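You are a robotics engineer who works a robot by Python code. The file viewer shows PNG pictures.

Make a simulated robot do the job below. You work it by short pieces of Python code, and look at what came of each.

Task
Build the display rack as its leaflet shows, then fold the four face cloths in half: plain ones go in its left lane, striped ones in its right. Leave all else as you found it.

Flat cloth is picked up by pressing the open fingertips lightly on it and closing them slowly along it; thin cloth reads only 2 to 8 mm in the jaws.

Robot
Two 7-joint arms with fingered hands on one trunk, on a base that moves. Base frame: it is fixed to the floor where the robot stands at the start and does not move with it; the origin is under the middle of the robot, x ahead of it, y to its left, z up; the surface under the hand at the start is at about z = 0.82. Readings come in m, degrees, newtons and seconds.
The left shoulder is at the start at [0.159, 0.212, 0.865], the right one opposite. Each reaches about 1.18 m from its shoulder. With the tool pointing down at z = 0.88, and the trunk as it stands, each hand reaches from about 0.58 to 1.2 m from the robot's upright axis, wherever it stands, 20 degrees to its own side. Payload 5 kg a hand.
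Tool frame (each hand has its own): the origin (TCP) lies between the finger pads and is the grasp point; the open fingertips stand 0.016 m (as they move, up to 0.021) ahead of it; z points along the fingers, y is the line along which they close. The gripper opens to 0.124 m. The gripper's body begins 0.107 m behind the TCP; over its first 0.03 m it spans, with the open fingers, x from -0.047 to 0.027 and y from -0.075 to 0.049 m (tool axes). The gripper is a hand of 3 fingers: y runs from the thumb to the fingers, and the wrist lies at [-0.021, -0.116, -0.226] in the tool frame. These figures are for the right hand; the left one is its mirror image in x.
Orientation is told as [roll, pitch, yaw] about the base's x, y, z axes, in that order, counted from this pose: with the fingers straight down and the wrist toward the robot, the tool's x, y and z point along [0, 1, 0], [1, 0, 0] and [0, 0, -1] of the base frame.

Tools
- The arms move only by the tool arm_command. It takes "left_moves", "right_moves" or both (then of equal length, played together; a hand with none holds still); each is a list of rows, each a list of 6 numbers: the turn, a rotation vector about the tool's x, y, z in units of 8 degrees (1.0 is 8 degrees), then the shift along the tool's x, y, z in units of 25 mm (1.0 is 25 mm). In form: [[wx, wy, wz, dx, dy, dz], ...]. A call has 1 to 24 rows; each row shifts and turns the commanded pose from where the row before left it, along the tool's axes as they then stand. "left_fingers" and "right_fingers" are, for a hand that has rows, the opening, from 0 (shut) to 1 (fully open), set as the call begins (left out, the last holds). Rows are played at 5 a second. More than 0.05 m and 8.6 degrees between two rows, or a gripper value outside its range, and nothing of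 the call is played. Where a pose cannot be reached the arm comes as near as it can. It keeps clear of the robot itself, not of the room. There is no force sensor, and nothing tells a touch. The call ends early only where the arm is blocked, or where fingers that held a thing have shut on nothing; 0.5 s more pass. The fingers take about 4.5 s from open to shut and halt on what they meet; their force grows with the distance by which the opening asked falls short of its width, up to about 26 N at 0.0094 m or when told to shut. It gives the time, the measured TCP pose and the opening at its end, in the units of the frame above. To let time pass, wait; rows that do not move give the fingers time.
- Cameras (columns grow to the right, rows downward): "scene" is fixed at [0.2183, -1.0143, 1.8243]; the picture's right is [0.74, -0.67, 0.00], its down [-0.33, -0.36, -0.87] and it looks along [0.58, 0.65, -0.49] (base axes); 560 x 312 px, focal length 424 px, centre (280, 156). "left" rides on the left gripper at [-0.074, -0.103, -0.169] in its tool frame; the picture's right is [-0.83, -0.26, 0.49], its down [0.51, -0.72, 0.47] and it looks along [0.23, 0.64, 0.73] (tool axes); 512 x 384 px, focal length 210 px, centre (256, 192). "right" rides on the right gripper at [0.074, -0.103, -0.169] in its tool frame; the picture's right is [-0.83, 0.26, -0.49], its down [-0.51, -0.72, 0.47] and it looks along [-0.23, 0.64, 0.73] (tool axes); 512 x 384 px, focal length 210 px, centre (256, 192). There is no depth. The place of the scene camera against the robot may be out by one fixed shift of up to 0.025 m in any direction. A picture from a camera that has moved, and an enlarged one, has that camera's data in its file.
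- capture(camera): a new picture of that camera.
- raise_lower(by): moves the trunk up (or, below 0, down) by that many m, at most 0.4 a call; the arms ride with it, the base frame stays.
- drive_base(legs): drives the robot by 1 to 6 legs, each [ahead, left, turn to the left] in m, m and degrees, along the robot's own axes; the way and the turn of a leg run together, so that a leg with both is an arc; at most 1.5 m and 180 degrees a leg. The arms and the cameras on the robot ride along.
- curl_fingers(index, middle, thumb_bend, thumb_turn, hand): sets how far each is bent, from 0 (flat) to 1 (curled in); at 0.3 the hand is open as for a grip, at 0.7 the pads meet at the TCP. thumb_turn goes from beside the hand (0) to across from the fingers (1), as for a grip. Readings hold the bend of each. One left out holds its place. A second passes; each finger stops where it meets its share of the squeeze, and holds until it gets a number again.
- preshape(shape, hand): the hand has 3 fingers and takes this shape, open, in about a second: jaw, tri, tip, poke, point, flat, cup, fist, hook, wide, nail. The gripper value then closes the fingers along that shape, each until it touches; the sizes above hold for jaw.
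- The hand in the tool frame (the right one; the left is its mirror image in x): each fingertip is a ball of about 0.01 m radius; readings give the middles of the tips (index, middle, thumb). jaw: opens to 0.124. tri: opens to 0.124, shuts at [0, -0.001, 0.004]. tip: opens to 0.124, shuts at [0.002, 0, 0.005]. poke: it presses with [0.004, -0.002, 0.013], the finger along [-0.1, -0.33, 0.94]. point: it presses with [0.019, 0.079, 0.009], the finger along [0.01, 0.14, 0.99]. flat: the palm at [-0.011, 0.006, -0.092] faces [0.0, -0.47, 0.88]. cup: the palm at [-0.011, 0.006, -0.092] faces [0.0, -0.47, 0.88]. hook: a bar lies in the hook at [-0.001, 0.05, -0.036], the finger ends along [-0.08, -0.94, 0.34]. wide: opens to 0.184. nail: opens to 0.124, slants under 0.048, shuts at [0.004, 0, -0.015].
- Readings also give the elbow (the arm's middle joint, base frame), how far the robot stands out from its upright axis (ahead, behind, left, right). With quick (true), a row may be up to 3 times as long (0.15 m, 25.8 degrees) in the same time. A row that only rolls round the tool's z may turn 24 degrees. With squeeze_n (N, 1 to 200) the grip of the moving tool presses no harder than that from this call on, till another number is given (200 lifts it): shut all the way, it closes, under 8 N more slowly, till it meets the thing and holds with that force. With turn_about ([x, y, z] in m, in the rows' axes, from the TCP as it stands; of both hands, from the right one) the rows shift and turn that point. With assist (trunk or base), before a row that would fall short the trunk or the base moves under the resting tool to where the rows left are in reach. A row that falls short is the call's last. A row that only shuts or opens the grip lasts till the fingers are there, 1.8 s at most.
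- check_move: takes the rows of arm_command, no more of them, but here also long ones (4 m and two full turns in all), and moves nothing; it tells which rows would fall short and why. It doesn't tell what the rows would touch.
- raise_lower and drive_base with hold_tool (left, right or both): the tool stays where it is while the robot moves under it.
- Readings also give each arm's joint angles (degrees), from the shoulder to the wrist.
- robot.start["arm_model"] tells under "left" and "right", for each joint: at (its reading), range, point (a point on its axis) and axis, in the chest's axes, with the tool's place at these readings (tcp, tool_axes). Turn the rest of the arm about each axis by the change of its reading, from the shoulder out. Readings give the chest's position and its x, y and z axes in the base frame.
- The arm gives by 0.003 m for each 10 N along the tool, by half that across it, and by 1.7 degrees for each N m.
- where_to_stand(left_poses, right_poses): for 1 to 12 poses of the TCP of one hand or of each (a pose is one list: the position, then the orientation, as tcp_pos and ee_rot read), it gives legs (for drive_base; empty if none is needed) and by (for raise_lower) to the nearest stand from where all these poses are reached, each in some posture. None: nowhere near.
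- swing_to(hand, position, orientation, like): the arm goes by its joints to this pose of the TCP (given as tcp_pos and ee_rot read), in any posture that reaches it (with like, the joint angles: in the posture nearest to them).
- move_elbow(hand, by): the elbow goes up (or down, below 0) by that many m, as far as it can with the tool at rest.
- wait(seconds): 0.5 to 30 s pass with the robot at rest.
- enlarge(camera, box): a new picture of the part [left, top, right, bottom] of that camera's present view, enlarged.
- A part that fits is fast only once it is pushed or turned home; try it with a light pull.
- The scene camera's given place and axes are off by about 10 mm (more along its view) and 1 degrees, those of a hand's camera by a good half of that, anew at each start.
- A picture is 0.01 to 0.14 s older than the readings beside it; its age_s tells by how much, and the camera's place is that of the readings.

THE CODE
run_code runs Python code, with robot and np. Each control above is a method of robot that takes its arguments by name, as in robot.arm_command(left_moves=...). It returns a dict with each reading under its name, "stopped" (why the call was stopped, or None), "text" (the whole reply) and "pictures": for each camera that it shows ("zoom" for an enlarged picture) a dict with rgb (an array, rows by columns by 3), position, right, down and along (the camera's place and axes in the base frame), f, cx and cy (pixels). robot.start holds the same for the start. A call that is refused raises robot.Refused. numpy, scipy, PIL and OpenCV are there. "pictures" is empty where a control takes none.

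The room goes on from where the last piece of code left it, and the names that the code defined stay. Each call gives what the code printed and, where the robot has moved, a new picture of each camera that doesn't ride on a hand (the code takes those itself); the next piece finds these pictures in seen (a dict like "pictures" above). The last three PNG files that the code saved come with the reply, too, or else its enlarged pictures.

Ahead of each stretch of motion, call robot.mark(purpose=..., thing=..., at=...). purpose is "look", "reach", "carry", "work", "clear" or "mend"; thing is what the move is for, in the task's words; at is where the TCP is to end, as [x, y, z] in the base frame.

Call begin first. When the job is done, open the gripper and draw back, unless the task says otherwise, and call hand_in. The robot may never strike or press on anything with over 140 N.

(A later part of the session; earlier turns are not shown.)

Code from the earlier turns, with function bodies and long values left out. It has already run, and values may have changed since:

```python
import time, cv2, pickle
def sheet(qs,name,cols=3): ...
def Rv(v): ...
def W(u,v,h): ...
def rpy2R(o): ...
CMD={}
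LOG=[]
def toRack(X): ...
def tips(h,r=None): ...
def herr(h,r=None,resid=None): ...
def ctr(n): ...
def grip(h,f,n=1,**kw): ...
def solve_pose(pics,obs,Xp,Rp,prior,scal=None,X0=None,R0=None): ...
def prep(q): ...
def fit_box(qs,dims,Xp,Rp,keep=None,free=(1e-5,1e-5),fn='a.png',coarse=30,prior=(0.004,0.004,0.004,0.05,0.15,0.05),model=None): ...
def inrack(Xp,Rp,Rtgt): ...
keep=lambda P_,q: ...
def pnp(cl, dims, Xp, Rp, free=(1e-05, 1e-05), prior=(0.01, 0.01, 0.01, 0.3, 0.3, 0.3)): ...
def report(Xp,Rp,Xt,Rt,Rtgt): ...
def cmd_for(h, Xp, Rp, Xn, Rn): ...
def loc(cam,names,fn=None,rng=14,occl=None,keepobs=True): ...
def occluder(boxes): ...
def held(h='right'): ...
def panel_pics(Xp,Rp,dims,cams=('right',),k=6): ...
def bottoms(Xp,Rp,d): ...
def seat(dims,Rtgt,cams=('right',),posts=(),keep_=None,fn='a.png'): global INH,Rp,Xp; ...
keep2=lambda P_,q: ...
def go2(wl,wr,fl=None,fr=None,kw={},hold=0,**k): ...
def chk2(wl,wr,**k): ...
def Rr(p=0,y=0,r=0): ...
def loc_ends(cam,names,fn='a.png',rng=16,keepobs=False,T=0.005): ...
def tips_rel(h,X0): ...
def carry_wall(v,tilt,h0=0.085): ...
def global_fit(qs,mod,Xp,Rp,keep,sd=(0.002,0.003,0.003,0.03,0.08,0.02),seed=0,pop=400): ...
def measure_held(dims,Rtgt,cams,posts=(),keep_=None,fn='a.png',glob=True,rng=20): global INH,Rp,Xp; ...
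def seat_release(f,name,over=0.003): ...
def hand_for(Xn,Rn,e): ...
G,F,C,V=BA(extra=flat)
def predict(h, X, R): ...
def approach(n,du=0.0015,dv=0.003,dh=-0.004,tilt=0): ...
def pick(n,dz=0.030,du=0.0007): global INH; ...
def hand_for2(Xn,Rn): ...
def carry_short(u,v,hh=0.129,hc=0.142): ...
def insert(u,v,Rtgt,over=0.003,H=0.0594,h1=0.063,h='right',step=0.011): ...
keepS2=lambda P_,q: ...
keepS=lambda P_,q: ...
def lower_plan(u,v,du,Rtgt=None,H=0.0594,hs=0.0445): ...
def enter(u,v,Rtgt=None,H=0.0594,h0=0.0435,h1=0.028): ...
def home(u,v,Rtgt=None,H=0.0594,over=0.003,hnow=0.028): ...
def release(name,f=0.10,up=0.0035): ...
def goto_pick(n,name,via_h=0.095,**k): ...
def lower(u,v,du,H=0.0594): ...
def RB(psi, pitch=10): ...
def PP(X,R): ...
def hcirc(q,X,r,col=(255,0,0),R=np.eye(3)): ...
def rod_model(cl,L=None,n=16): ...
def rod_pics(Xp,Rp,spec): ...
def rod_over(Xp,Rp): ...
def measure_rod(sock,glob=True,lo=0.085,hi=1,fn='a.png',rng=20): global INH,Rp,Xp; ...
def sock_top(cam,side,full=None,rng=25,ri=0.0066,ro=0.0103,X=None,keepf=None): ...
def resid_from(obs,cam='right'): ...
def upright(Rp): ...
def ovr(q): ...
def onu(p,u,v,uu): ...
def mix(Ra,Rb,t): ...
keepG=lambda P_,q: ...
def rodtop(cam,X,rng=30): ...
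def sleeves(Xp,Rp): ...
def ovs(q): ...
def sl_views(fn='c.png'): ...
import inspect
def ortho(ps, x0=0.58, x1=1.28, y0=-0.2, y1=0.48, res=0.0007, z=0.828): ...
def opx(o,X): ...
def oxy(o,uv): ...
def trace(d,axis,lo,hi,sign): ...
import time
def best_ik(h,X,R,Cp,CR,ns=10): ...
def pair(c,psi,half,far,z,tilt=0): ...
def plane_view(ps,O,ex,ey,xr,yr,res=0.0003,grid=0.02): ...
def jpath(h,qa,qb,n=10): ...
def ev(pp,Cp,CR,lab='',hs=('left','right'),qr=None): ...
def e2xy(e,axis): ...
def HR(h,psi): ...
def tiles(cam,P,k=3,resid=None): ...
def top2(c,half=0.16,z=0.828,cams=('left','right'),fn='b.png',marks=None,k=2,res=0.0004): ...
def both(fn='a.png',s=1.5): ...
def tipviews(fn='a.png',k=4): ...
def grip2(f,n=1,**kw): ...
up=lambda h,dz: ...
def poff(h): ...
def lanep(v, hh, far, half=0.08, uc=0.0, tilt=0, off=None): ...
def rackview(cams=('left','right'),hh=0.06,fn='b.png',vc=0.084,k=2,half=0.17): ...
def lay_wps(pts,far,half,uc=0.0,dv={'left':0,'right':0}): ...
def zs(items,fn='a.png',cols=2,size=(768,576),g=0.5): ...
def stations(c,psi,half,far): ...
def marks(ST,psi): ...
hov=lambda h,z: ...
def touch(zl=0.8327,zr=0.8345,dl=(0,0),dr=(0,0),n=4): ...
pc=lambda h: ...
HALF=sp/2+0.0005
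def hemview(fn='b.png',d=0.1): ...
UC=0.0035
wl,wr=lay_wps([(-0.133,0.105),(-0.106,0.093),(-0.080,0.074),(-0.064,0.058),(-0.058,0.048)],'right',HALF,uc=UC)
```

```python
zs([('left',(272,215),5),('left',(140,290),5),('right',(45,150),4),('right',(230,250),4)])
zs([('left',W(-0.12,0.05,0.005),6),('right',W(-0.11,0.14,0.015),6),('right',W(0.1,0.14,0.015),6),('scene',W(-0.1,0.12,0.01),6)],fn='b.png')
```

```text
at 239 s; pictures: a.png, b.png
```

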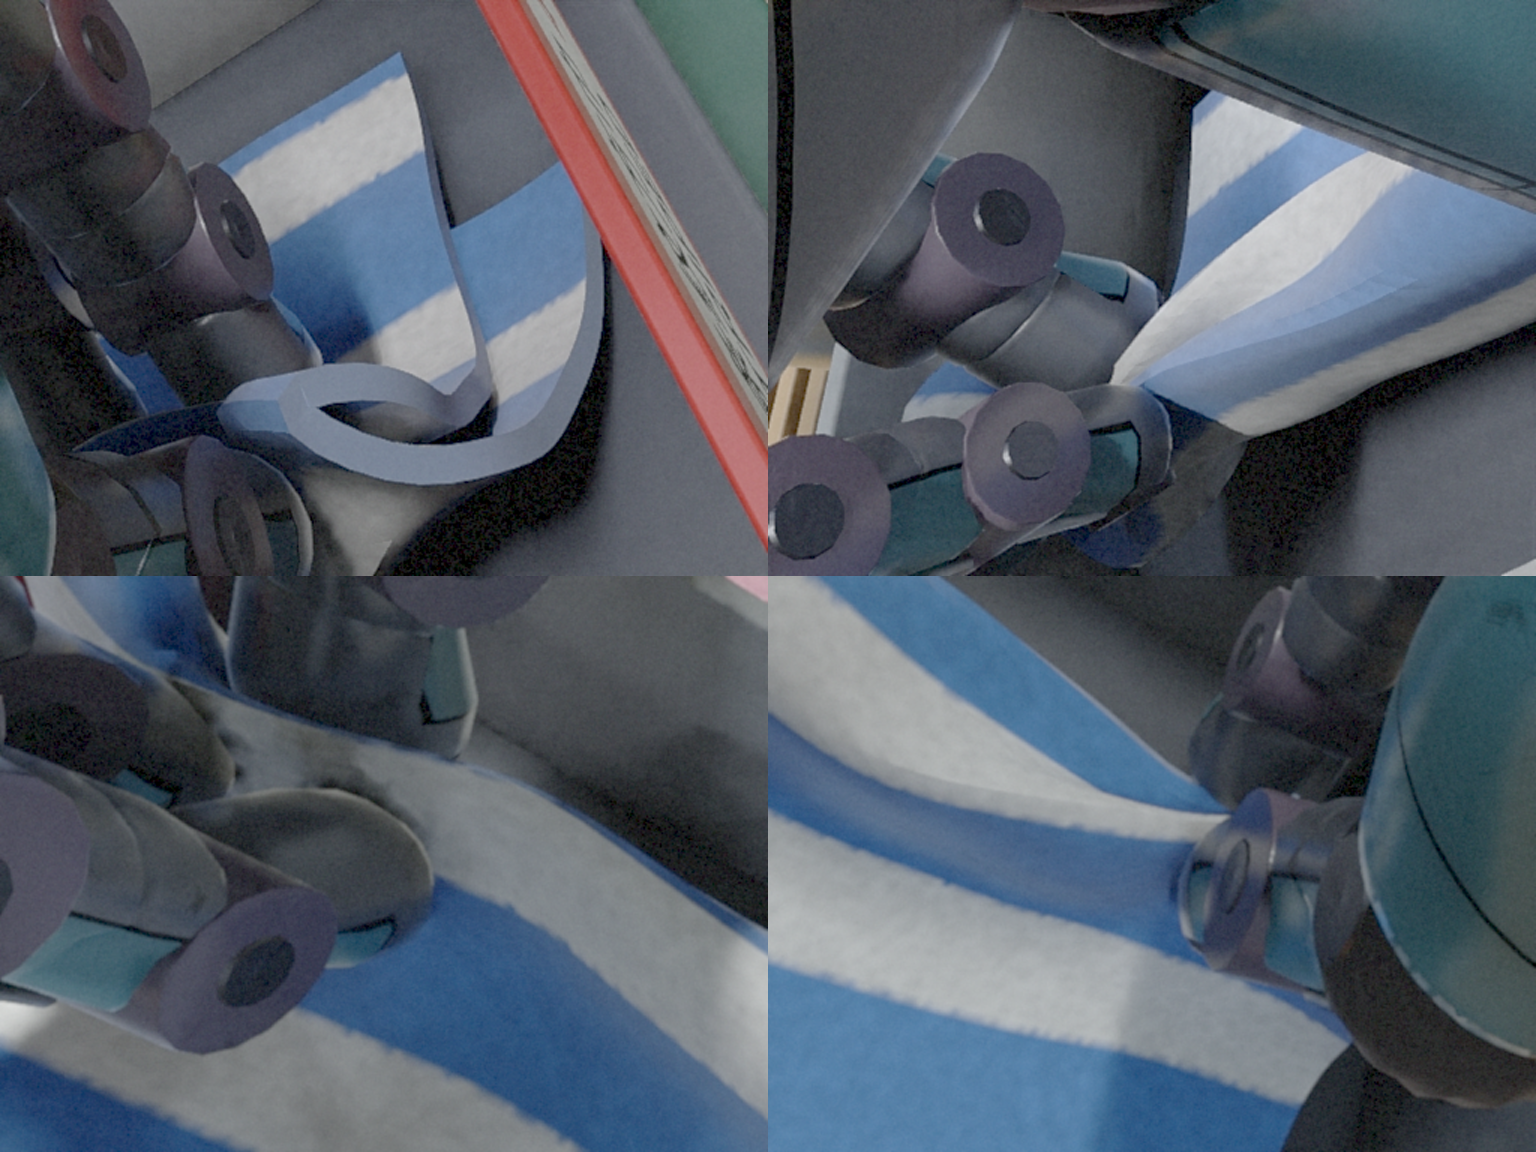

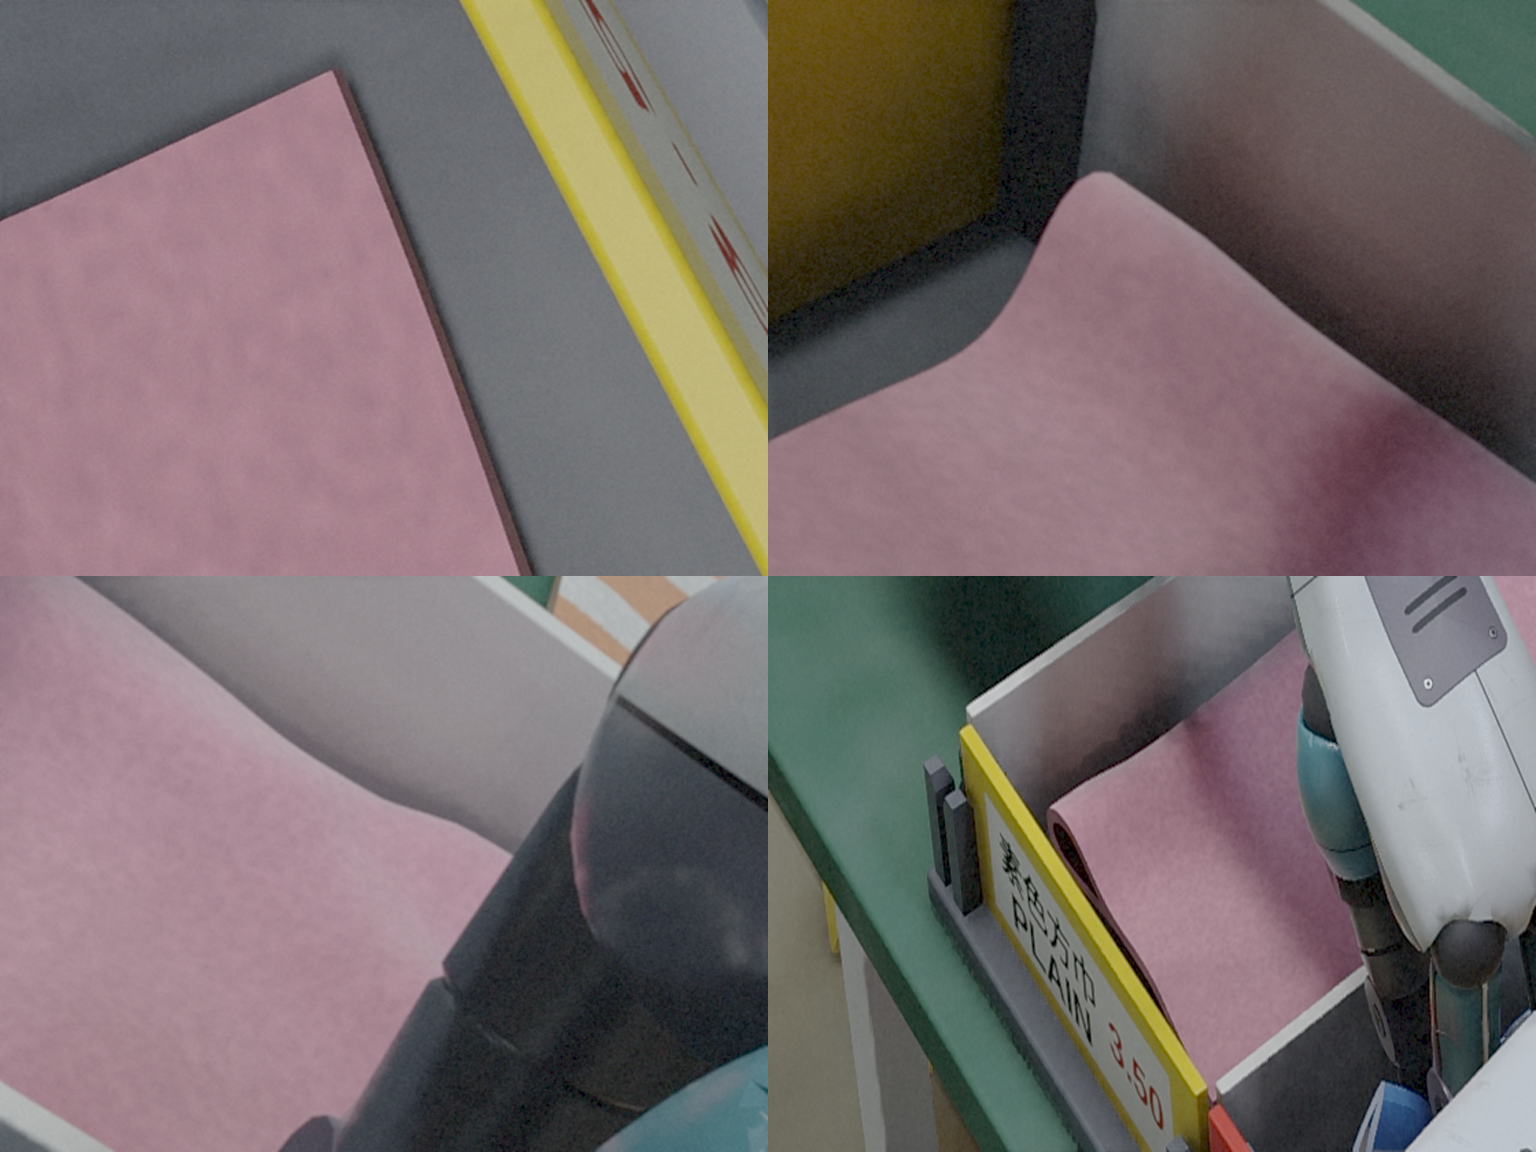

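```python
from scipy.optimize import minimize
def laysim(path,Lb_=28.,Ls=(100.,100.),mu=0.5,muc=0.6,N=12,floor=0.,ds=2.5,draw=None,release=True):
    # side view, mm; x from wall A; layer 0 leads (ends below), layer 1 trails (ends on top); path rows (x,h,tilt)
    EI=Lb_**3; l=np.array(Ls)[:,None]/N; th=np.zeros((2,N)); kc=30.; t=3.
    def geo(th,p):
        a=np.radians(p[2]); ex=np.array([np.cos(a),-np.sin(a)]); o=np.array(p[:2])+np.array([[1.5],[-1.5]])*ex
        d=np.stack([-np.sin(th),-np.cos(th)],-1)*l[...,None]; return o[:,None]+np.cumsum(d,1),o,ex
    def pairs(X,o):
        A=np.vstack([o[0],X[0]]); S=A[1:]-A[:-1]; r=X[1][:,None]-A[None,:-1]; s=np.clip((r*S).sum(-1)/(S*S).sum(-1),0,1); dd=np.linalg.norm(r-s[...,None]*S,axis=-1); j=dd.argmin(1); i=np.arange(N)
        T=S[j]/np.linalg.norm(S[j],axis=1)[:,None]; n=np.c_[T[:,1],-T[:,0]]; ok=~((j==N-1)&(s[i,j]>=1)&(dd[i,j]>3.5))
        Wm=np.zeros((N,N+1)); Wm[i,j]=1-s[i,j]; Wm[i,j+1]+=s[i,j]; return Wm,n,T,ok
    P=[np.array(path[0],float)]
    for b in path[1:]:
        a=P[-1]; b=np.array(b,float); n=max(1,int(np.ceil(max(np.linalg.norm((b-a)[:2]),abs(b[2]-a[2]))/ds))); P+=[a+(b-a)*(k+1)/n for k in range(n)]
    Nf=np.zeros((2,N)); Nc=np.zeros(N); X0,o0,_=geo(th,P[0]); hist=[]
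    for p in P:
        for rep_ in range(2):
            Xc,oc,ex=geo(th,p); Wm,n,T,ok=pairs(Xc,oc); rel0=X0[1]-Wm@np.vstack([o0[0],X0[0]])
            def f(v,out=False):
                th=v.reshape(2,N); X,o,_=geo(th,p); g=np.zeros_like(X); w=l*np.r_[np.ones(N-1),0.5]
                dth=np.diff(np.c_[np.full(2,np.radians(p[2])),th],axis=1); kb=EI/l*np.r_[2,np.ones(N-1)]; E=(0.5*kb*dth**2).sum()+(w*X[...,1]).sum(); g[...,1]+=w
                pen=np.maximum(floor+1.5-X[...,1],0); E+=0.5*kc*(pen**2).sum(); g[...,1]-=kc*pen
                pw=np.maximum(1.5-X[...,0],0)*(X[...,1]<60); E+=0.5*kc*(pw**2).sum(); g[...,0]-=kc*pw
                for sg in(1,-1):
                    r=X-(np.array(p[:2])+sg*13*ex); d=np.linalg.norm(r,axis=-1); pf=np.maximum(11.5-d,0); E+=0.5*kc*(pf**2).sum(); g-=kc*(pf/d)[...,None]*r
                dx=X[...,0]-X0[...,0]; q=np.sqrt(dx**2+0.01); E+=(mu*Nf*q).sum(); g[...,0]+=mu*Nf*dx/q
                rel=X[1]-Wm@np.vstack([o[0],X[0]]); pc_=np.maximum(t-(rel*n).sum(1),0)*ok; E+=0.5*kc*(pc_**2).sum(); gr=-kc*pc_[:,None]*n
                dt=((rel-rel0)*T).sum(1); q=np.sqrt(dt**2+0.01); E+=(muc*Nc*q).sum(); gr+=(muc*Nc*dt/q)[:,None]*T
                g[1]+=gr; g[0]-=(Wm.T@gr)[1:]
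                if out: return kc*pen,kc*pc_
                Gs=np.cumsum(g[:,::-1],1)[:,::-1]; gt=(Gs*np.stack([-np.cos(th),np.sin(th)],-1)).sum(-1)*l; m=kb*dth; gt+=m; gt[:,:-1]-=m[:,1:]
                return E/1000,gt.ravel()/1000
            th=minimize(f,th.ravel(),jac=True,method='BFGS',options=dict(maxiter=120,gtol=1e-3)).x.reshape(2,N); a,b=f(th.ravel(),True); Nf=0.5*(Nf+a); Nc=0.5*(Nc+b)
        X0,o0,_=geo(th,p); hist.append(np.concatenate([o0[:,None],X0],1))
    return hist
def drawsim(hs,fn='a.png'):
    ims=[]
    for hist in hs:
        im=np.full((390,510,3),255,np.uint8); T_=lambda X:np.c_[10+X[:,0]*3,380-X[:,1]*3].astype(np.int32)
        cv2.polylines(im,[T_(np.array([[0,60],[0,0],[163,0],[163,60.]]))],False,(0,0,0),1)
        for k,H_ in enumerate(hist):
            if k%8 and k<len(hist)-1: continue
            cv2.polylines(im,[T_(H_[0])],False,(255,0,0),2 if k==len(hist)-1 else 1); cv2.polylines(im,[T_(H_[1])],False,(0,0,255),2 if k==len(hist)-1 else 1)
        ims.append({'rgb':im,'cx':0,'cy':0})
    sheet(ims,fn)
used=[(15,116,0),(15,110,0),(33,105,0),(60,93,0),(86,74,0),(102,58,0),(108,48,0)]
t0=time.time(); hs=[]
for Ls in((90,107),(98,98),(107,90)):
    h_=laysim(used,Ls=Ls); hs.append(h_); print(Ls,h_[-1][:,-1,0].round(1),round(time.time()-t0))
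drawsim(hs)
```

```text
(90, 107) [60.5 26. ] 1
(98, 98) [44.5 38.8] 1
(107, 90) [30.1 42.3] 2
at 239 s; pictures: a.png
```

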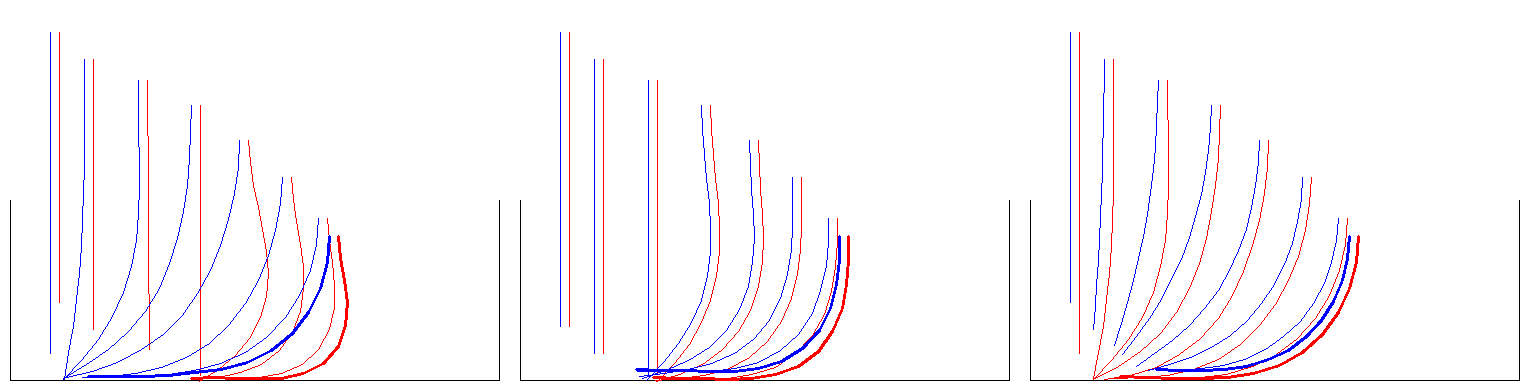

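```python
src=inspect.getsource(laysim).replace("release=True):","splay=0.):").replace("np.full(2,np.radians(p[2]))","np.radians(p[2])+np.array([-splay,splay*0.3])").replace("th=np.zeros((2,N)); kc","th=np.zeros((2,N)); kc")
# a flare is modelled as a rest curvature of the leading layer
src=src.replace("np.radians(p[2])+np.array([-splay,splay*0.3])","np.full(2,np.radians(p[2]))").replace("kb=EI/l*","dth=dth+np.array([[splay/N],[0]]); kb=EI/l*")
exec(src)
paths={'used':used,
 'P1':[(12,118,0),(12,106,0),(22,95,0),(42,83,0),(72,65,0),(96,52,0),(108,45,0)],
 'P2':[(10,118,0),(12,104,0),(26,88,0),(48,72,0),(80,55,0),(108,43,0)],
 'P3':[(10,118,0),(10,102,0),(40,88,0),(70,66,0),(104,40,0)],
 'P4':[(12,118,15),(12,104,15),(26,88,15),(48,72,10),(80,55,0),(108,43,0)]}
hs=[]
for nm,p in paths.items():
    s=nm
    for Ls,sp in(((107,90),0),((98,98),0),((90,107),0),((105,105),0),((105,105),0.7),((98,98),0.7)):
        h_=laysim(p,Ls=Ls,splay=sp); s+=f' | {Ls} flare {h_[0][0,-1,0]-p[0][0]:.0f}: {h_[-1][:,-1,0].round()}'
        if sp and Ls[0]==105: hs.append(h_)
    print(s)
drawsim(hs+[hs[0]])
```

```text
used | (107, 90) flare 2: [30. 42.] | (98, 98) flare 2: [45. 39.] | (90, 107) flare 2: [60. 26.] | (105, 105) flare 2: [31. 27.] | (105, 105) flare 9: [38. 26.] | (98, 98) flare 9: [48. 41.]
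P1 | (107, 90) flare 2: [26. 38.] | (98, 98) flare 2: [35. 30.] | (90, 107) flare 2: [44. 21.] | (105, 105) flare 2: [28. 23.] | (105, 105) flare 9: [28. 23.] | (98, 98) flare 9: [36. 30.]
P2 | (107, 90) flare 2: [25. 37.] | (98, 98) flare 2: [34. 29.] | (90, 107) flare 2: [124.  16.] | (105, 105) flare 2: [27. 22.] | (105, 105) flare 9: [27. 22.] | (98, 98) flare 9: [34. 29.]
P3 | (107, 90) flare 2: [19. 31.] | (98, 98) flare 2: [28. 23.] | (90, 107) flare 2: [40. 14.] | (105, 105) flare 2: [21. 16.] | (105, 105) flare 9: [21. 16.] | (98, 98) flare 9: [29. 23.]
P4 | (107, 90) flare -3: [25. 37.] | (98, 98) flare -3: [34. 29.] | (90, 107) flare -3: [42. 20.] | (105, 105) flare -3: [27. 22.] | (105, 105) flare 4: [27. 22.] | (98, 98) flare 4: [34. 29.]
at 239 s; pictures: a.png
```

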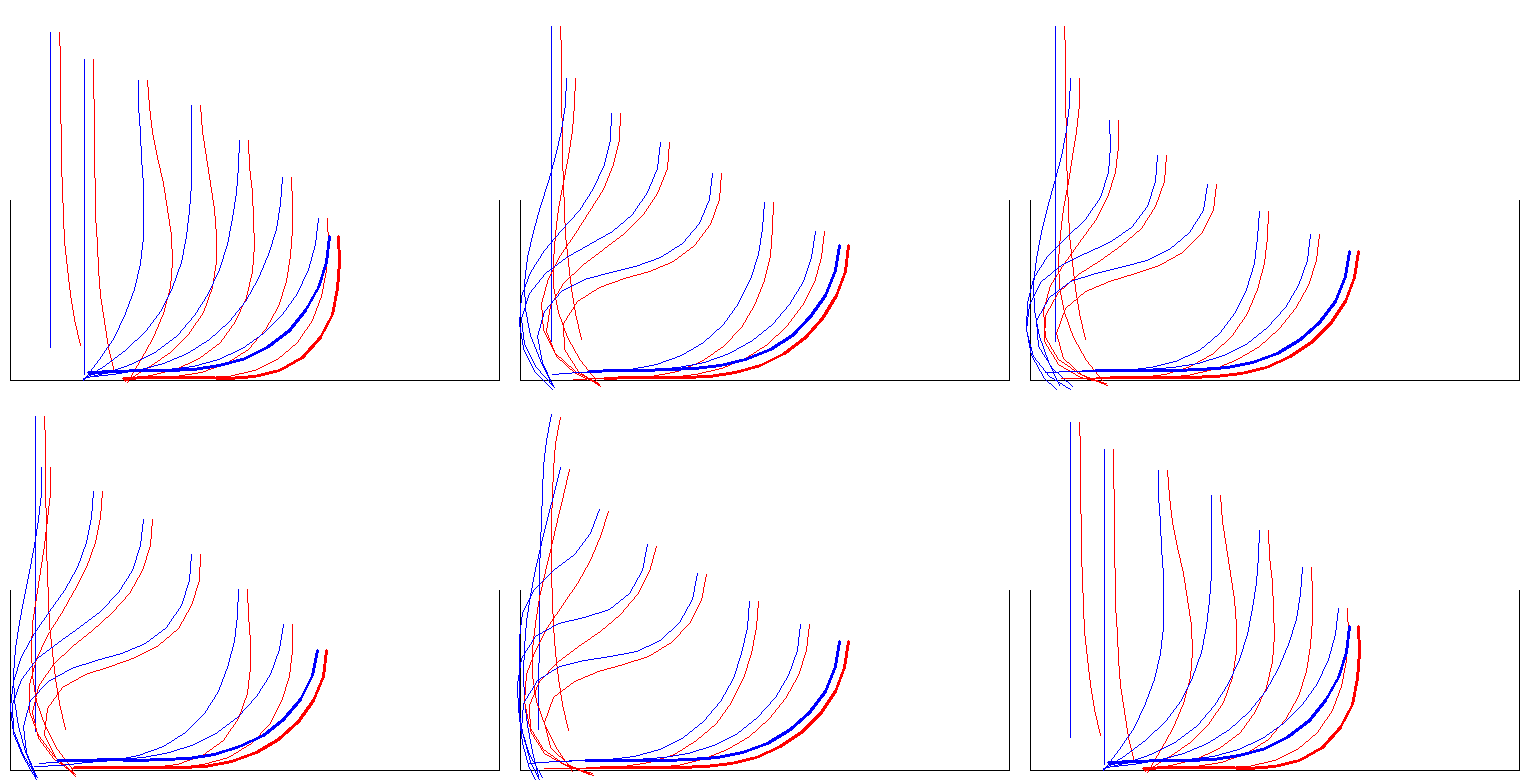

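```python
pp=[(12,118,0),(12,110,0),(28,102,0),(52,89,0),(80,69,0),(100,52,0),(109,41,0)]
for Ls,sp in(((107,90),0),((107,90),0.7),((98,98),0),((98,98),0.7),((110,102),0.7)):
    print(Ls,sp,laysim(pp,Ls=Ls,splay=sp)[-1][:,-1,0].round())
robot.mark(purpose='mend',thing='blue-striped face cloth',at=W(0,-0.11,0.045).tolist())
UC=0.007
wl,wr=lay_wps([(-0.055,0.085),(-0.035,0.124),(-0.016,0.122),(-0.015,0.112)],'right',HALF,uc=UC)
go2(wl,wr,step=0.018,blend=0.01)
both('a.png'); rackview(hh=0.006,vc=-0.084,fn='b.png')
```

```text
(107, 90) 0 [25. 37.]
(107, 90) 0.7 [27. 37.]
(98, 98) 0 [34. 29.]
(98, 98) 0.7 [43. 29.]
(110, 102) 0.7 [22. 25.]
t=241.6 left [ 0.718  -0.3361  0.9529] [0.1, -0.7, -93.0] gap 0.007 off [-1.1012 -0.3002  0.9048] mm [ 0.1 -0.1  0.1] q [124.1, 13.3, -89.3, 96.3, 94.6, -53.2, -5.2] elbz 1.1691
t=241.6 right [ 0.8959 -0.3383  0.9506] [-0.1, -0.8, 86.9] gap 0.0 off [-0.3691 -0.7535  0.0873] mm [-0.  -0.1 -0. ] q [120.7, 48.0, -84.6, 76.2, -57.7, 77.7, 112.5] elbz 1.149
at 242 s; pictures: scene, a.png, b.png
```

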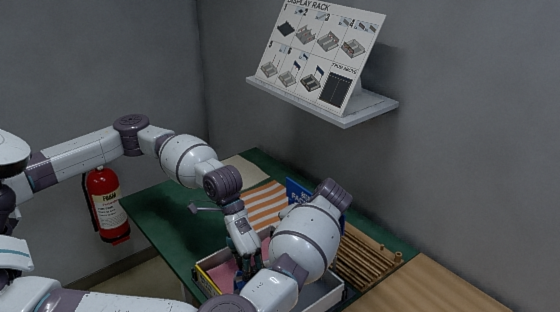

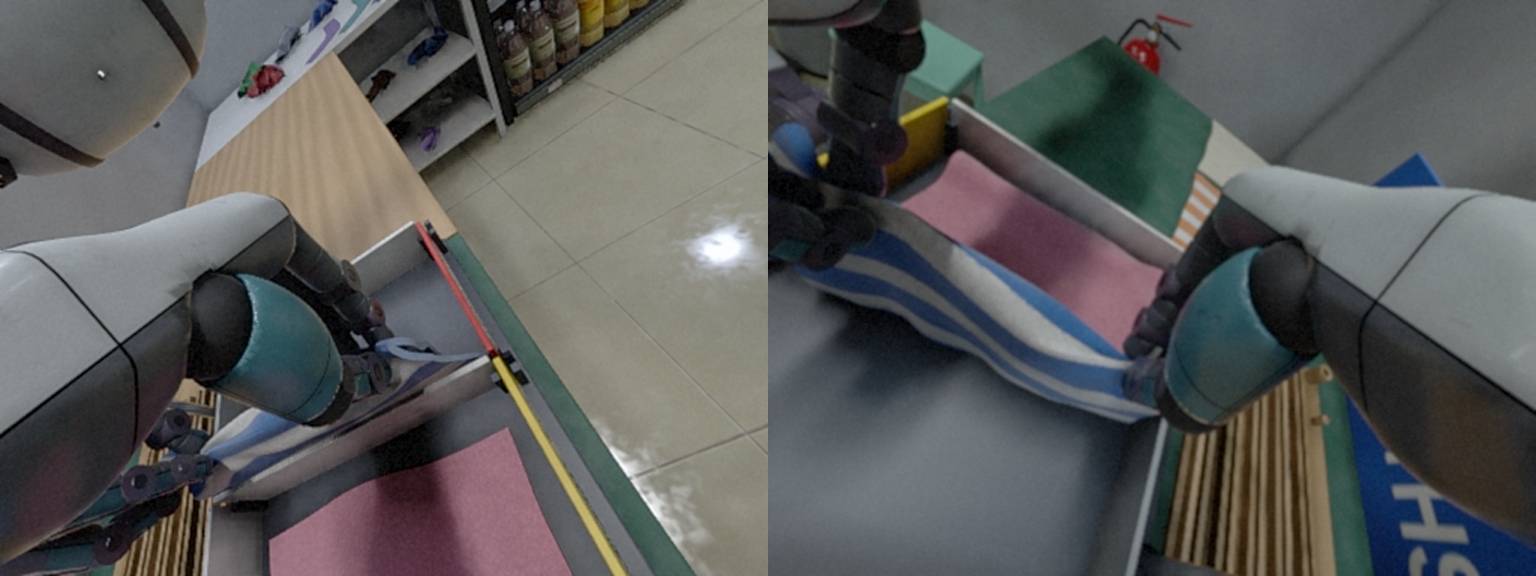

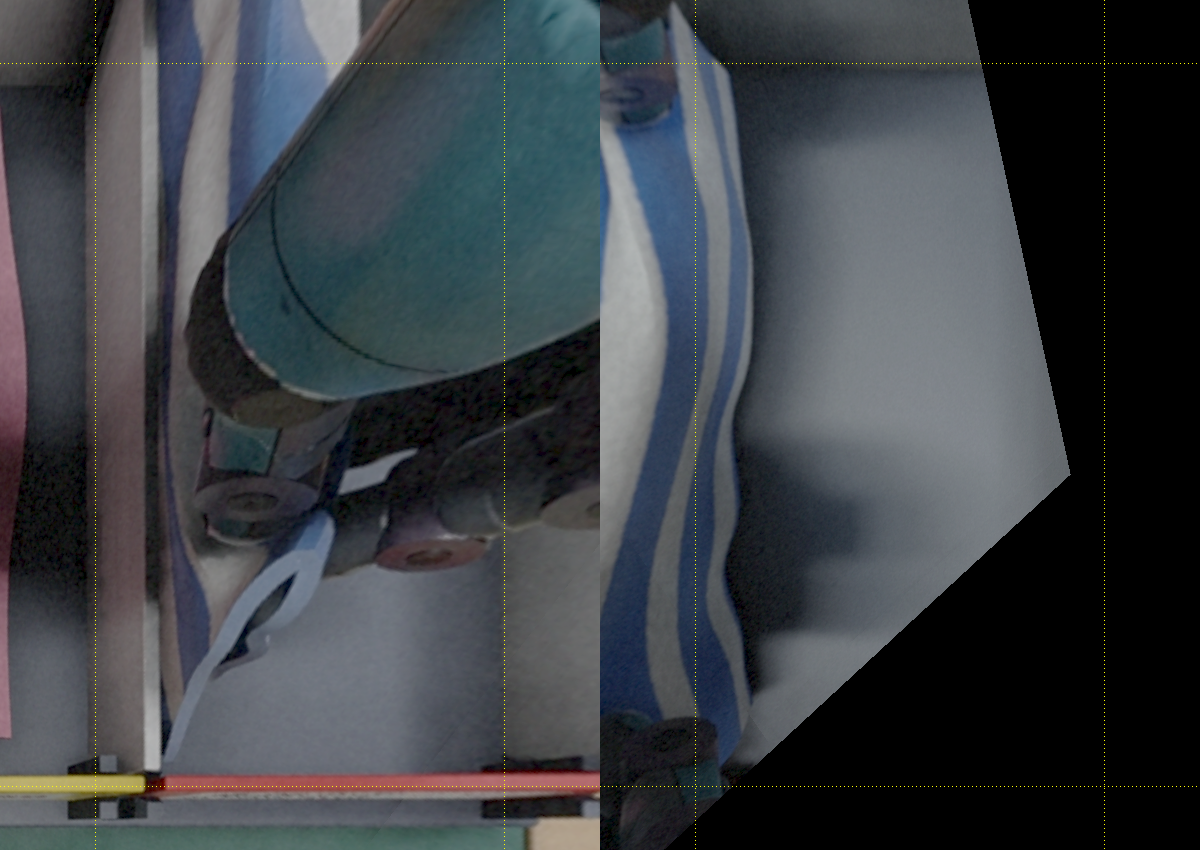

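```python
wl,wr=lay_wps([(-0.0025-x/1000,hh/1000) for x,hh in[(30,104),(53,90),(80,69),(100,52),(109,42)]],'right',HALF,uc=UC)
go2(wl,wr,step=0.016,blend=0.01)
both('a.png'); rackview(hh=0.006,vc=-0.084,fn='b.png')
```

```text
t=244.8 left [ 0.7132 -0.4319  0.8824] [0.1, -0.7, -93.0] gap 0.007 off [-0.6866  0.2974  0.3447] mm [ 0.1 -0.1  0.1] q [120.4, 1.7, -93.2, 84.6, 91.2, -49.0, -5.4] elbz 1.1352
t=244.8 right [ 0.8914 -0.4342  0.8806] [-0.2, -0.8, 86.9] gap 0.0 off [ 0.1067 -0.3129  0.0741] mm [-0.  -0.2 -0. ] q [115.7, 51.2, -84.5, 68.8, -57.0, 79.7, 100.6] elbz 1.1189
at 245 s; pictures: scene, a.png, b.png
```

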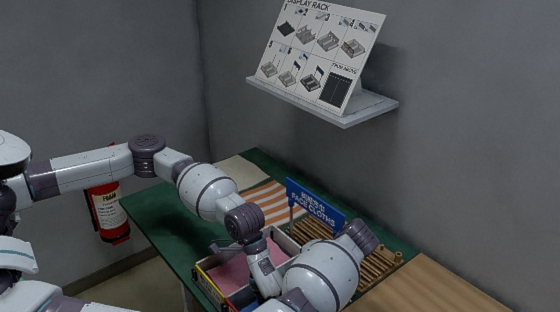

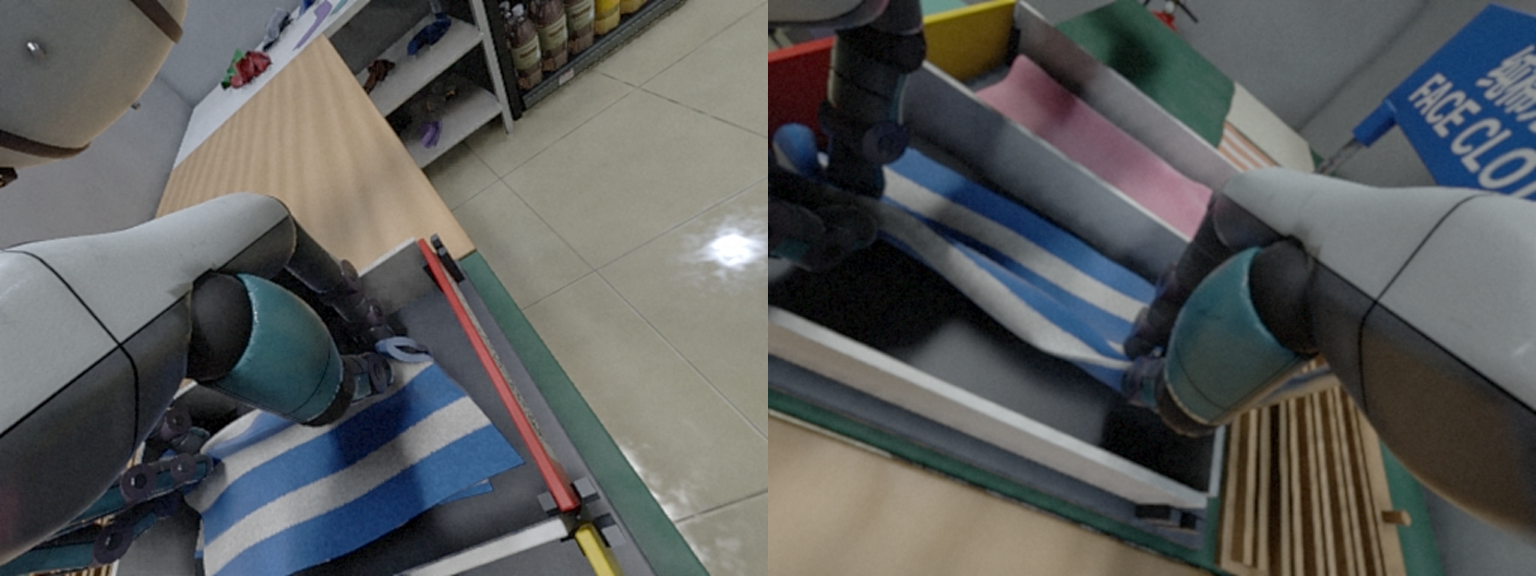

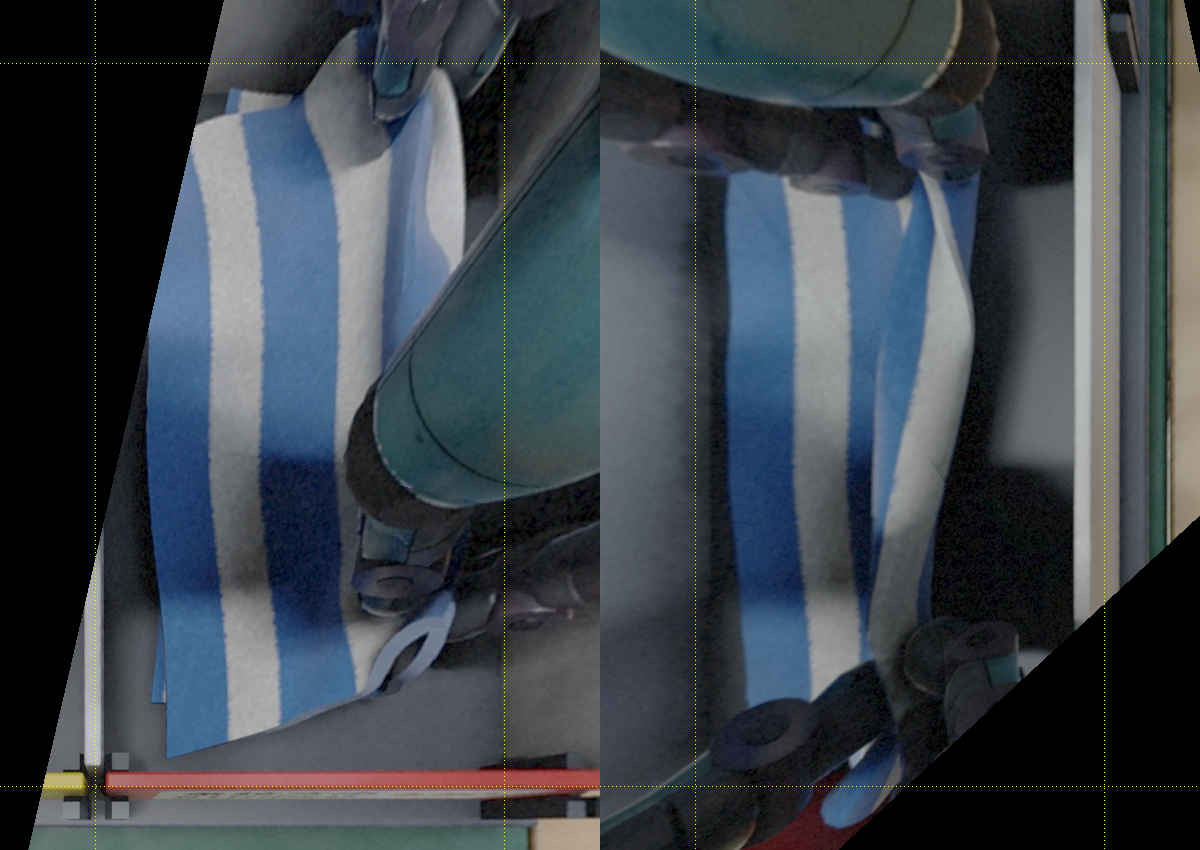

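```python
robot.mark(purpose='clear',thing='blue-striped face cloth',at=W(0,-0.1,0.12).tolist())
grip2(0.15,n=1)
both('a.png'); rackview(hh=0.006,vc=-0.084,fn='b.png')
```

```text
t=246.1 left [ 0.713  -0.4318  0.8827] [0.2, -0.7, -93.0] gap 0.0182 off [-0.8866  0.3974  0.6447] mm [ 0.1 -0.2  0.1] q [120.4, 1.7, -93.2, 84.7, 91.2, -48.9, -5.4] elbz 1.1352
t=246.1 right [ 0.8915 -0.434   0.8808] [-0.2, -0.7, 86.9] gap 0.0192 off [ 0.2067 -0.1129  0.2741] mm [-0.1 -0.2 -0. ] q [115.7, 51.2, -84.6, 68.9, -57.1, 79.7, 100.6] elbz 1.1189
[[-0.0081, 0.0199, 0.0048], [0.0165, 0.0195, 0.0049], [0.0003, -0.0204, 0.004]] [[0.0089, 0.0187, 0.0045], [-0.0155, 0.0195, 0.0057], [0.0001, -0.0208, 0.0036]]
at 246 s; pictures: scene, a.png, b.png
```

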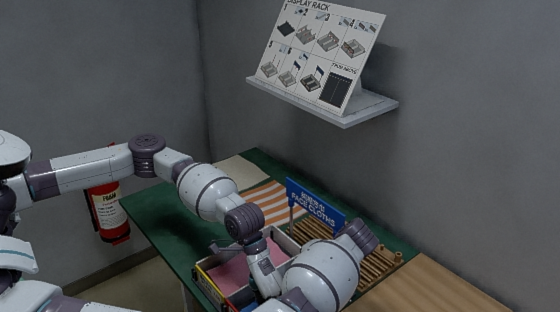

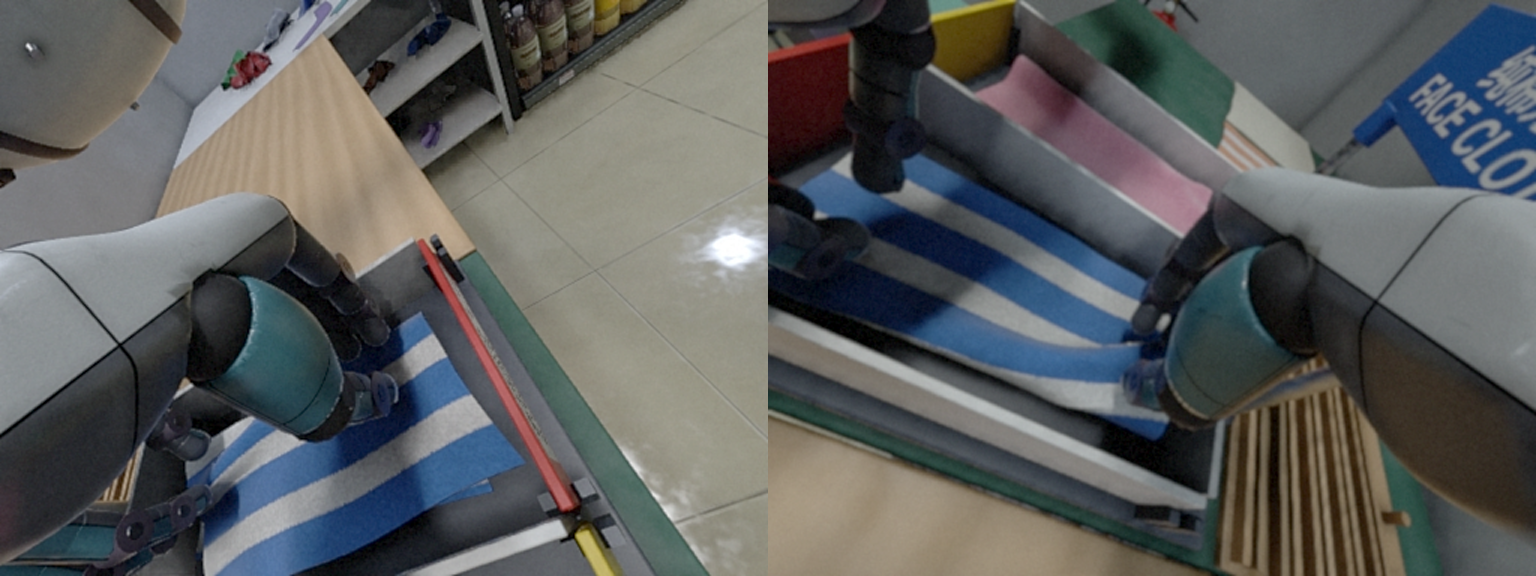

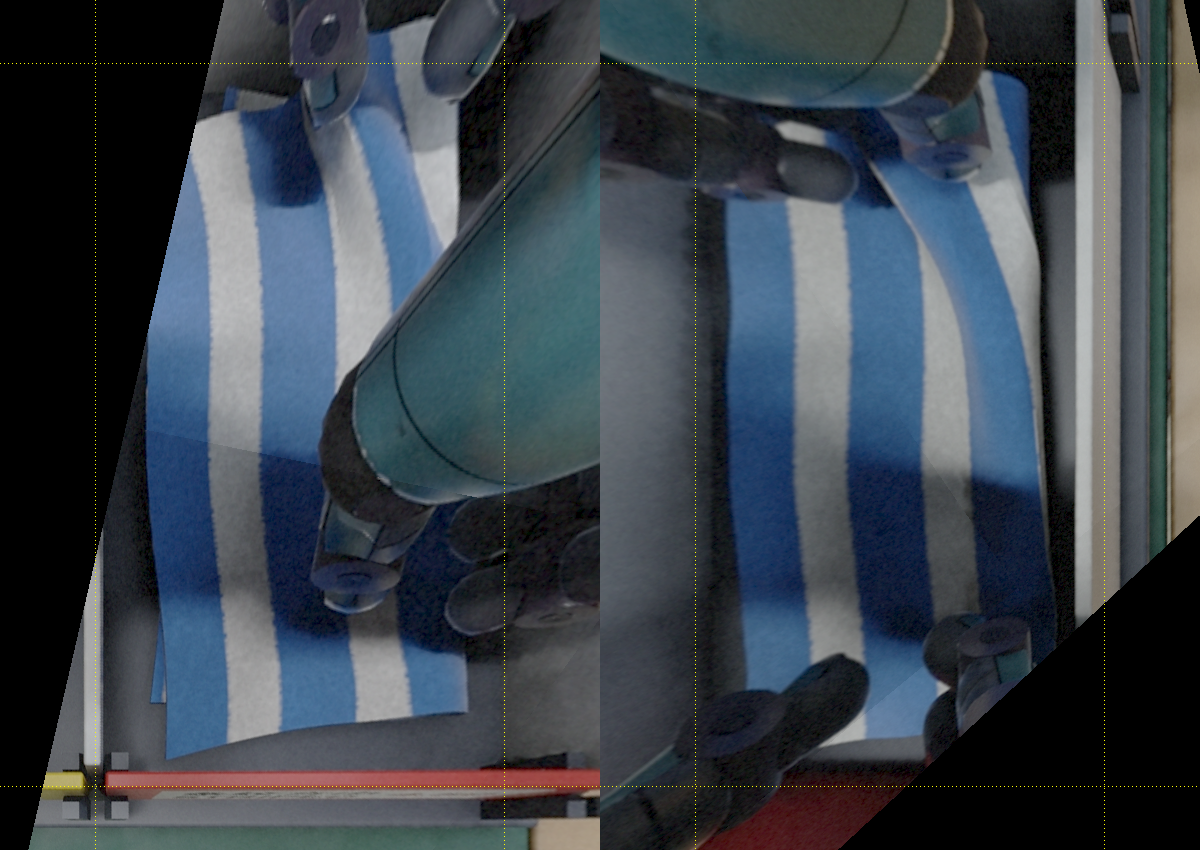

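```python
OFF={h:np.array([0,0,0.004]) for h in('left','right')}
wl,_=lay_wps([(-0.108,0.075),(-0.095,0.125)],'right',HALF,uc=UC)
_,wr=lay_wps([(-0.108,0.070),(-0.10,0.11)],'right',HALF,uc=UC)
go2(wl,wr,fl=0.45,step=0.025,blend=0.01)
both('a.png'); rackview(hh=0.006,vc=-0.084,fn='b.png')
```

```text
t=247.6 left [ 0.714  -0.4176  0.9653] [0.2, -0.7, -93.0] gap 0.053 off [-0.7323  0.6986  0.2807] mm [ 0.1 -0.2  0.1] q [125.3, 3.6, -89.1, 86.7, 95.4, -53.6, -4.9] elbz 1.1779
t=247.6 right [ 0.8913 -0.4344  0.9484] [-0.2, -0.8, 87.0] gap 0.019 off [ 0.2663 -0.2023  0.0803] mm [-0.  -0.2  0.1] q [120.0, 51.4, -83.2, 69.2, -56.7, 84.0, 104.0] elbz 1.1449
at 248 s; pictures: scene, a.png, b.png
```

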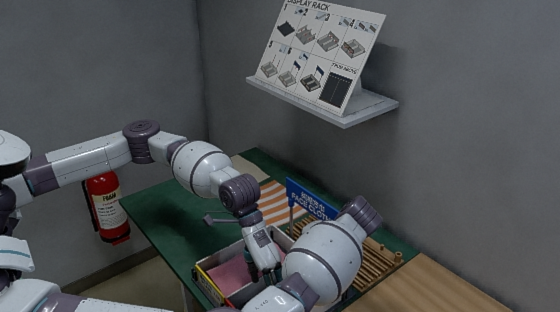

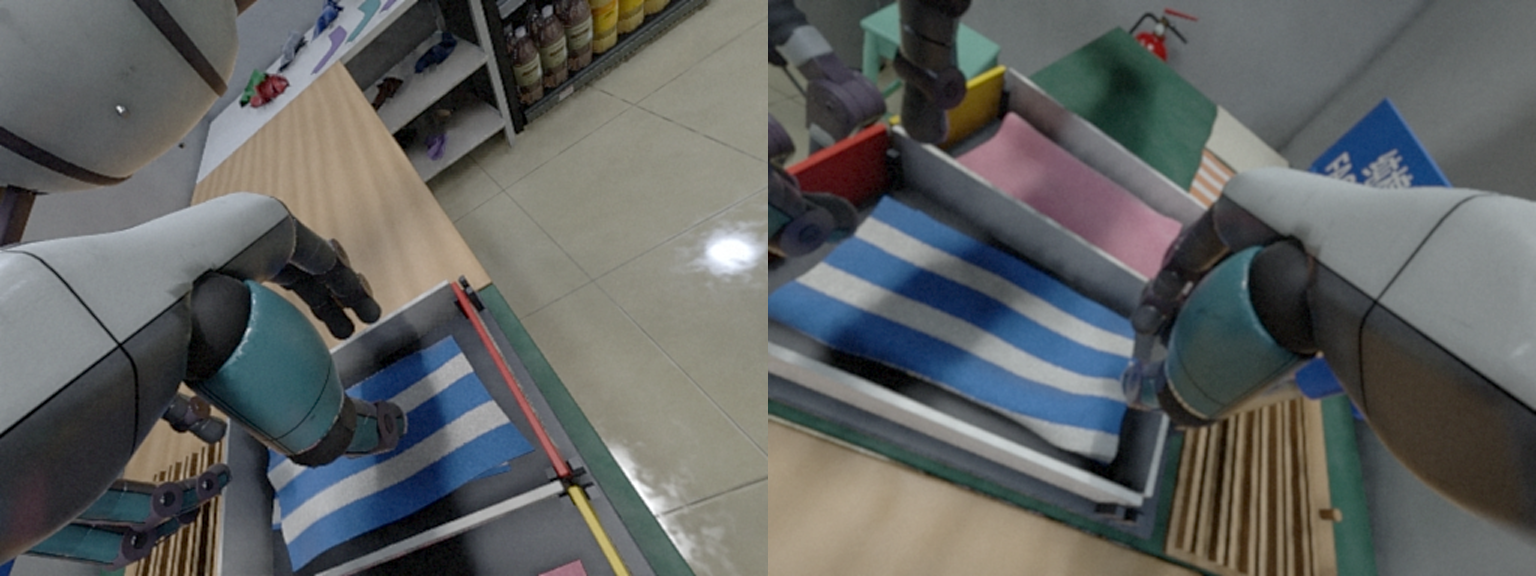

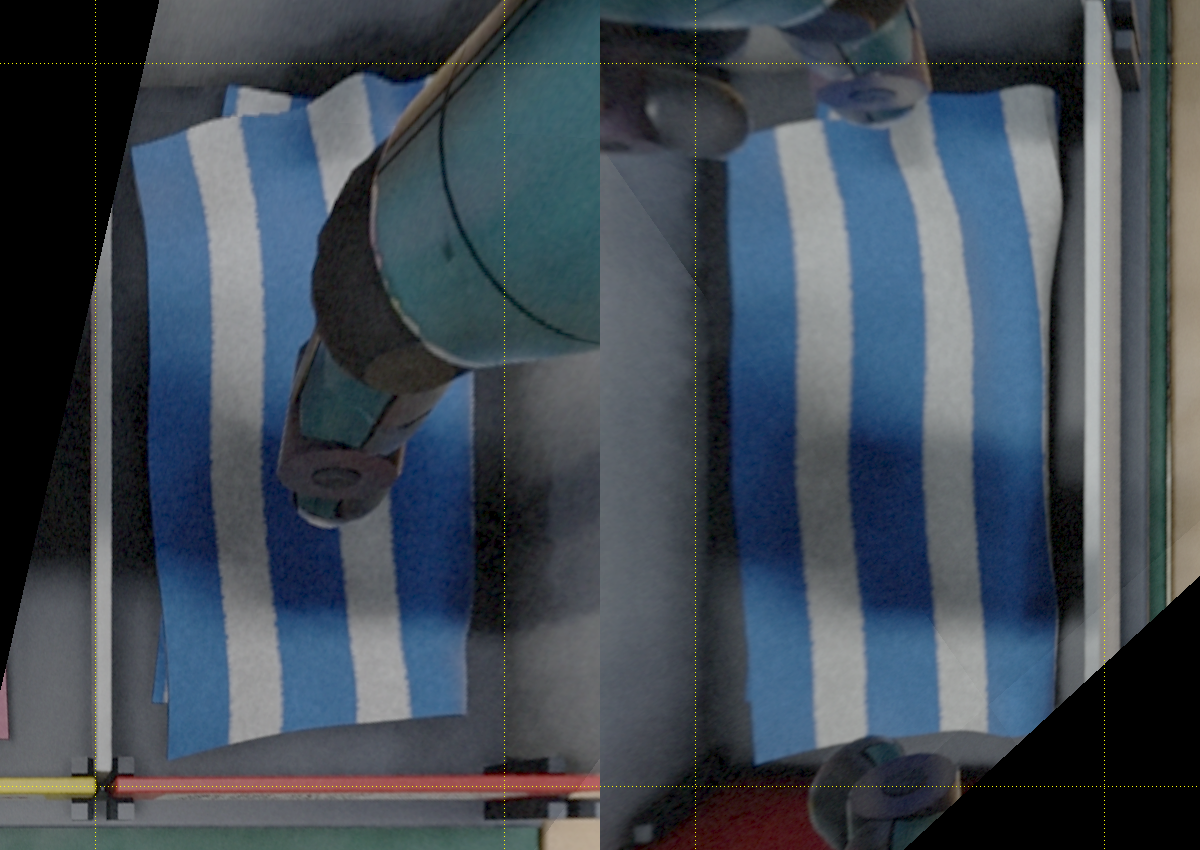

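```python
robot.mark(purpose='mend',thing='blue-striped face cloth',at=W(0.085,-0.026,0.005).tolist())
cur=robot.preshape(shape='point',hand='right'); LOG.append({k:v for k,v in cur.items() if k!='pictures'}); print(cur['stopped'],cur['right_fingertips'],cur['right_bend'],cur['right_shape'])
TIP=np.array(cur['right_fingertips'][0])
RP_=rpy2R([0,0,np.degrees(G['yaw'])+45])@Rv(np.array([np.radians(7),0,0])); print(RP_[:,1],RP_[:,2])
def tipcmd(u,v,hh,R=None,h='right'):
    R=RP_ if R is None else R
    return (W(u,v,hh)-R@TIP-herr(h)[1][:3],R)
X_,R_=tipcmd(0.085,-0.026,0.013); print([toRack(X_+R_@np.array(t)).round(3) for t in cur['right_fingertips']])
wr=[tipcmd(0.082,-0.028,0.09,mix(CMD['right'][1],RP_,0.75)),tipcmd(0.085,-0.027,0.035)]
wl=[(W(-0.08,0.02,0.16),CMD['left'][1]),(W(-0.05,0.16,0.18),CMD['left'][1])]
chk2(wl,wr,step=0.03)
```

```text
None [[0.019, 0.0813, -0.0004], [-0.0138, -0.0087, -0.0665], [0.0222, 0.0411, -0.0327]] [0.26, 0.98, 0.99, 0.65] point
[ 0.7386  0.6631 -0.1219] [-0.0907 -0.0814 -0.9925]
[array([ 0.085, -0.026,  0.011]), array([ 0.05 , -0.107,  0.087]), array([ 0.057, -0.05 ,  0.048])]
11 every row is in reach
left fingertips at the last pose, as now bent (base frame): [[0.749, -0.203, 1.013], [0.773, -0.204, 1.013], [0.761, -0.127, 1.013]]
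right fingertips at the last pose, as now bent (base frame): [[0.884, -0.361, 0.87], [0.845, -0.44, 0.945], [0.855, -0.382, 0.907]]
at 249 s; pictures: scene
```

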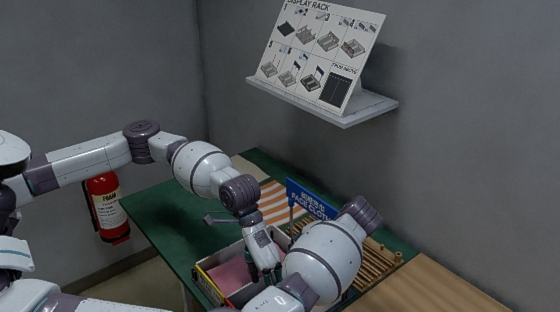

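```python
go2(wl,wr,step=0.03)
print(toRack(tips('right')[0]+herr('right')[1][:3]))
both('a.png'); rackview(hh=0.004,vc=-0.084,fn='b.png',cams=('right','scene'))
```

```text
t=251.9 left [ 0.7588 -0.1661  1.0177] [0.1, -0.9, -93.1] gap 0.0532 off [-1.0792  0.1199  1.063 ] mm [-0.1 -0.1 -0. ] q [126.0, 32.0, -84.0, 104.5, 104.7, -60.2, -16.3] elbz 1.186
t=251.9 right [ 0.8371 -0.4296  0.8787] [0.1, 6.8, 42.0] gap 0.119 off [ 0.3268 -0.8928 -0.1426] mm [ 0.2 -0.1  0.1] q [121.6, 64.3, -93.5, 95.9, -81.1, 56.9, 160.5] elbz 1.1499
[ 0.0829 -0.0301  0.0351]
at 252 s; pictures: scene, a.png, b.png
```

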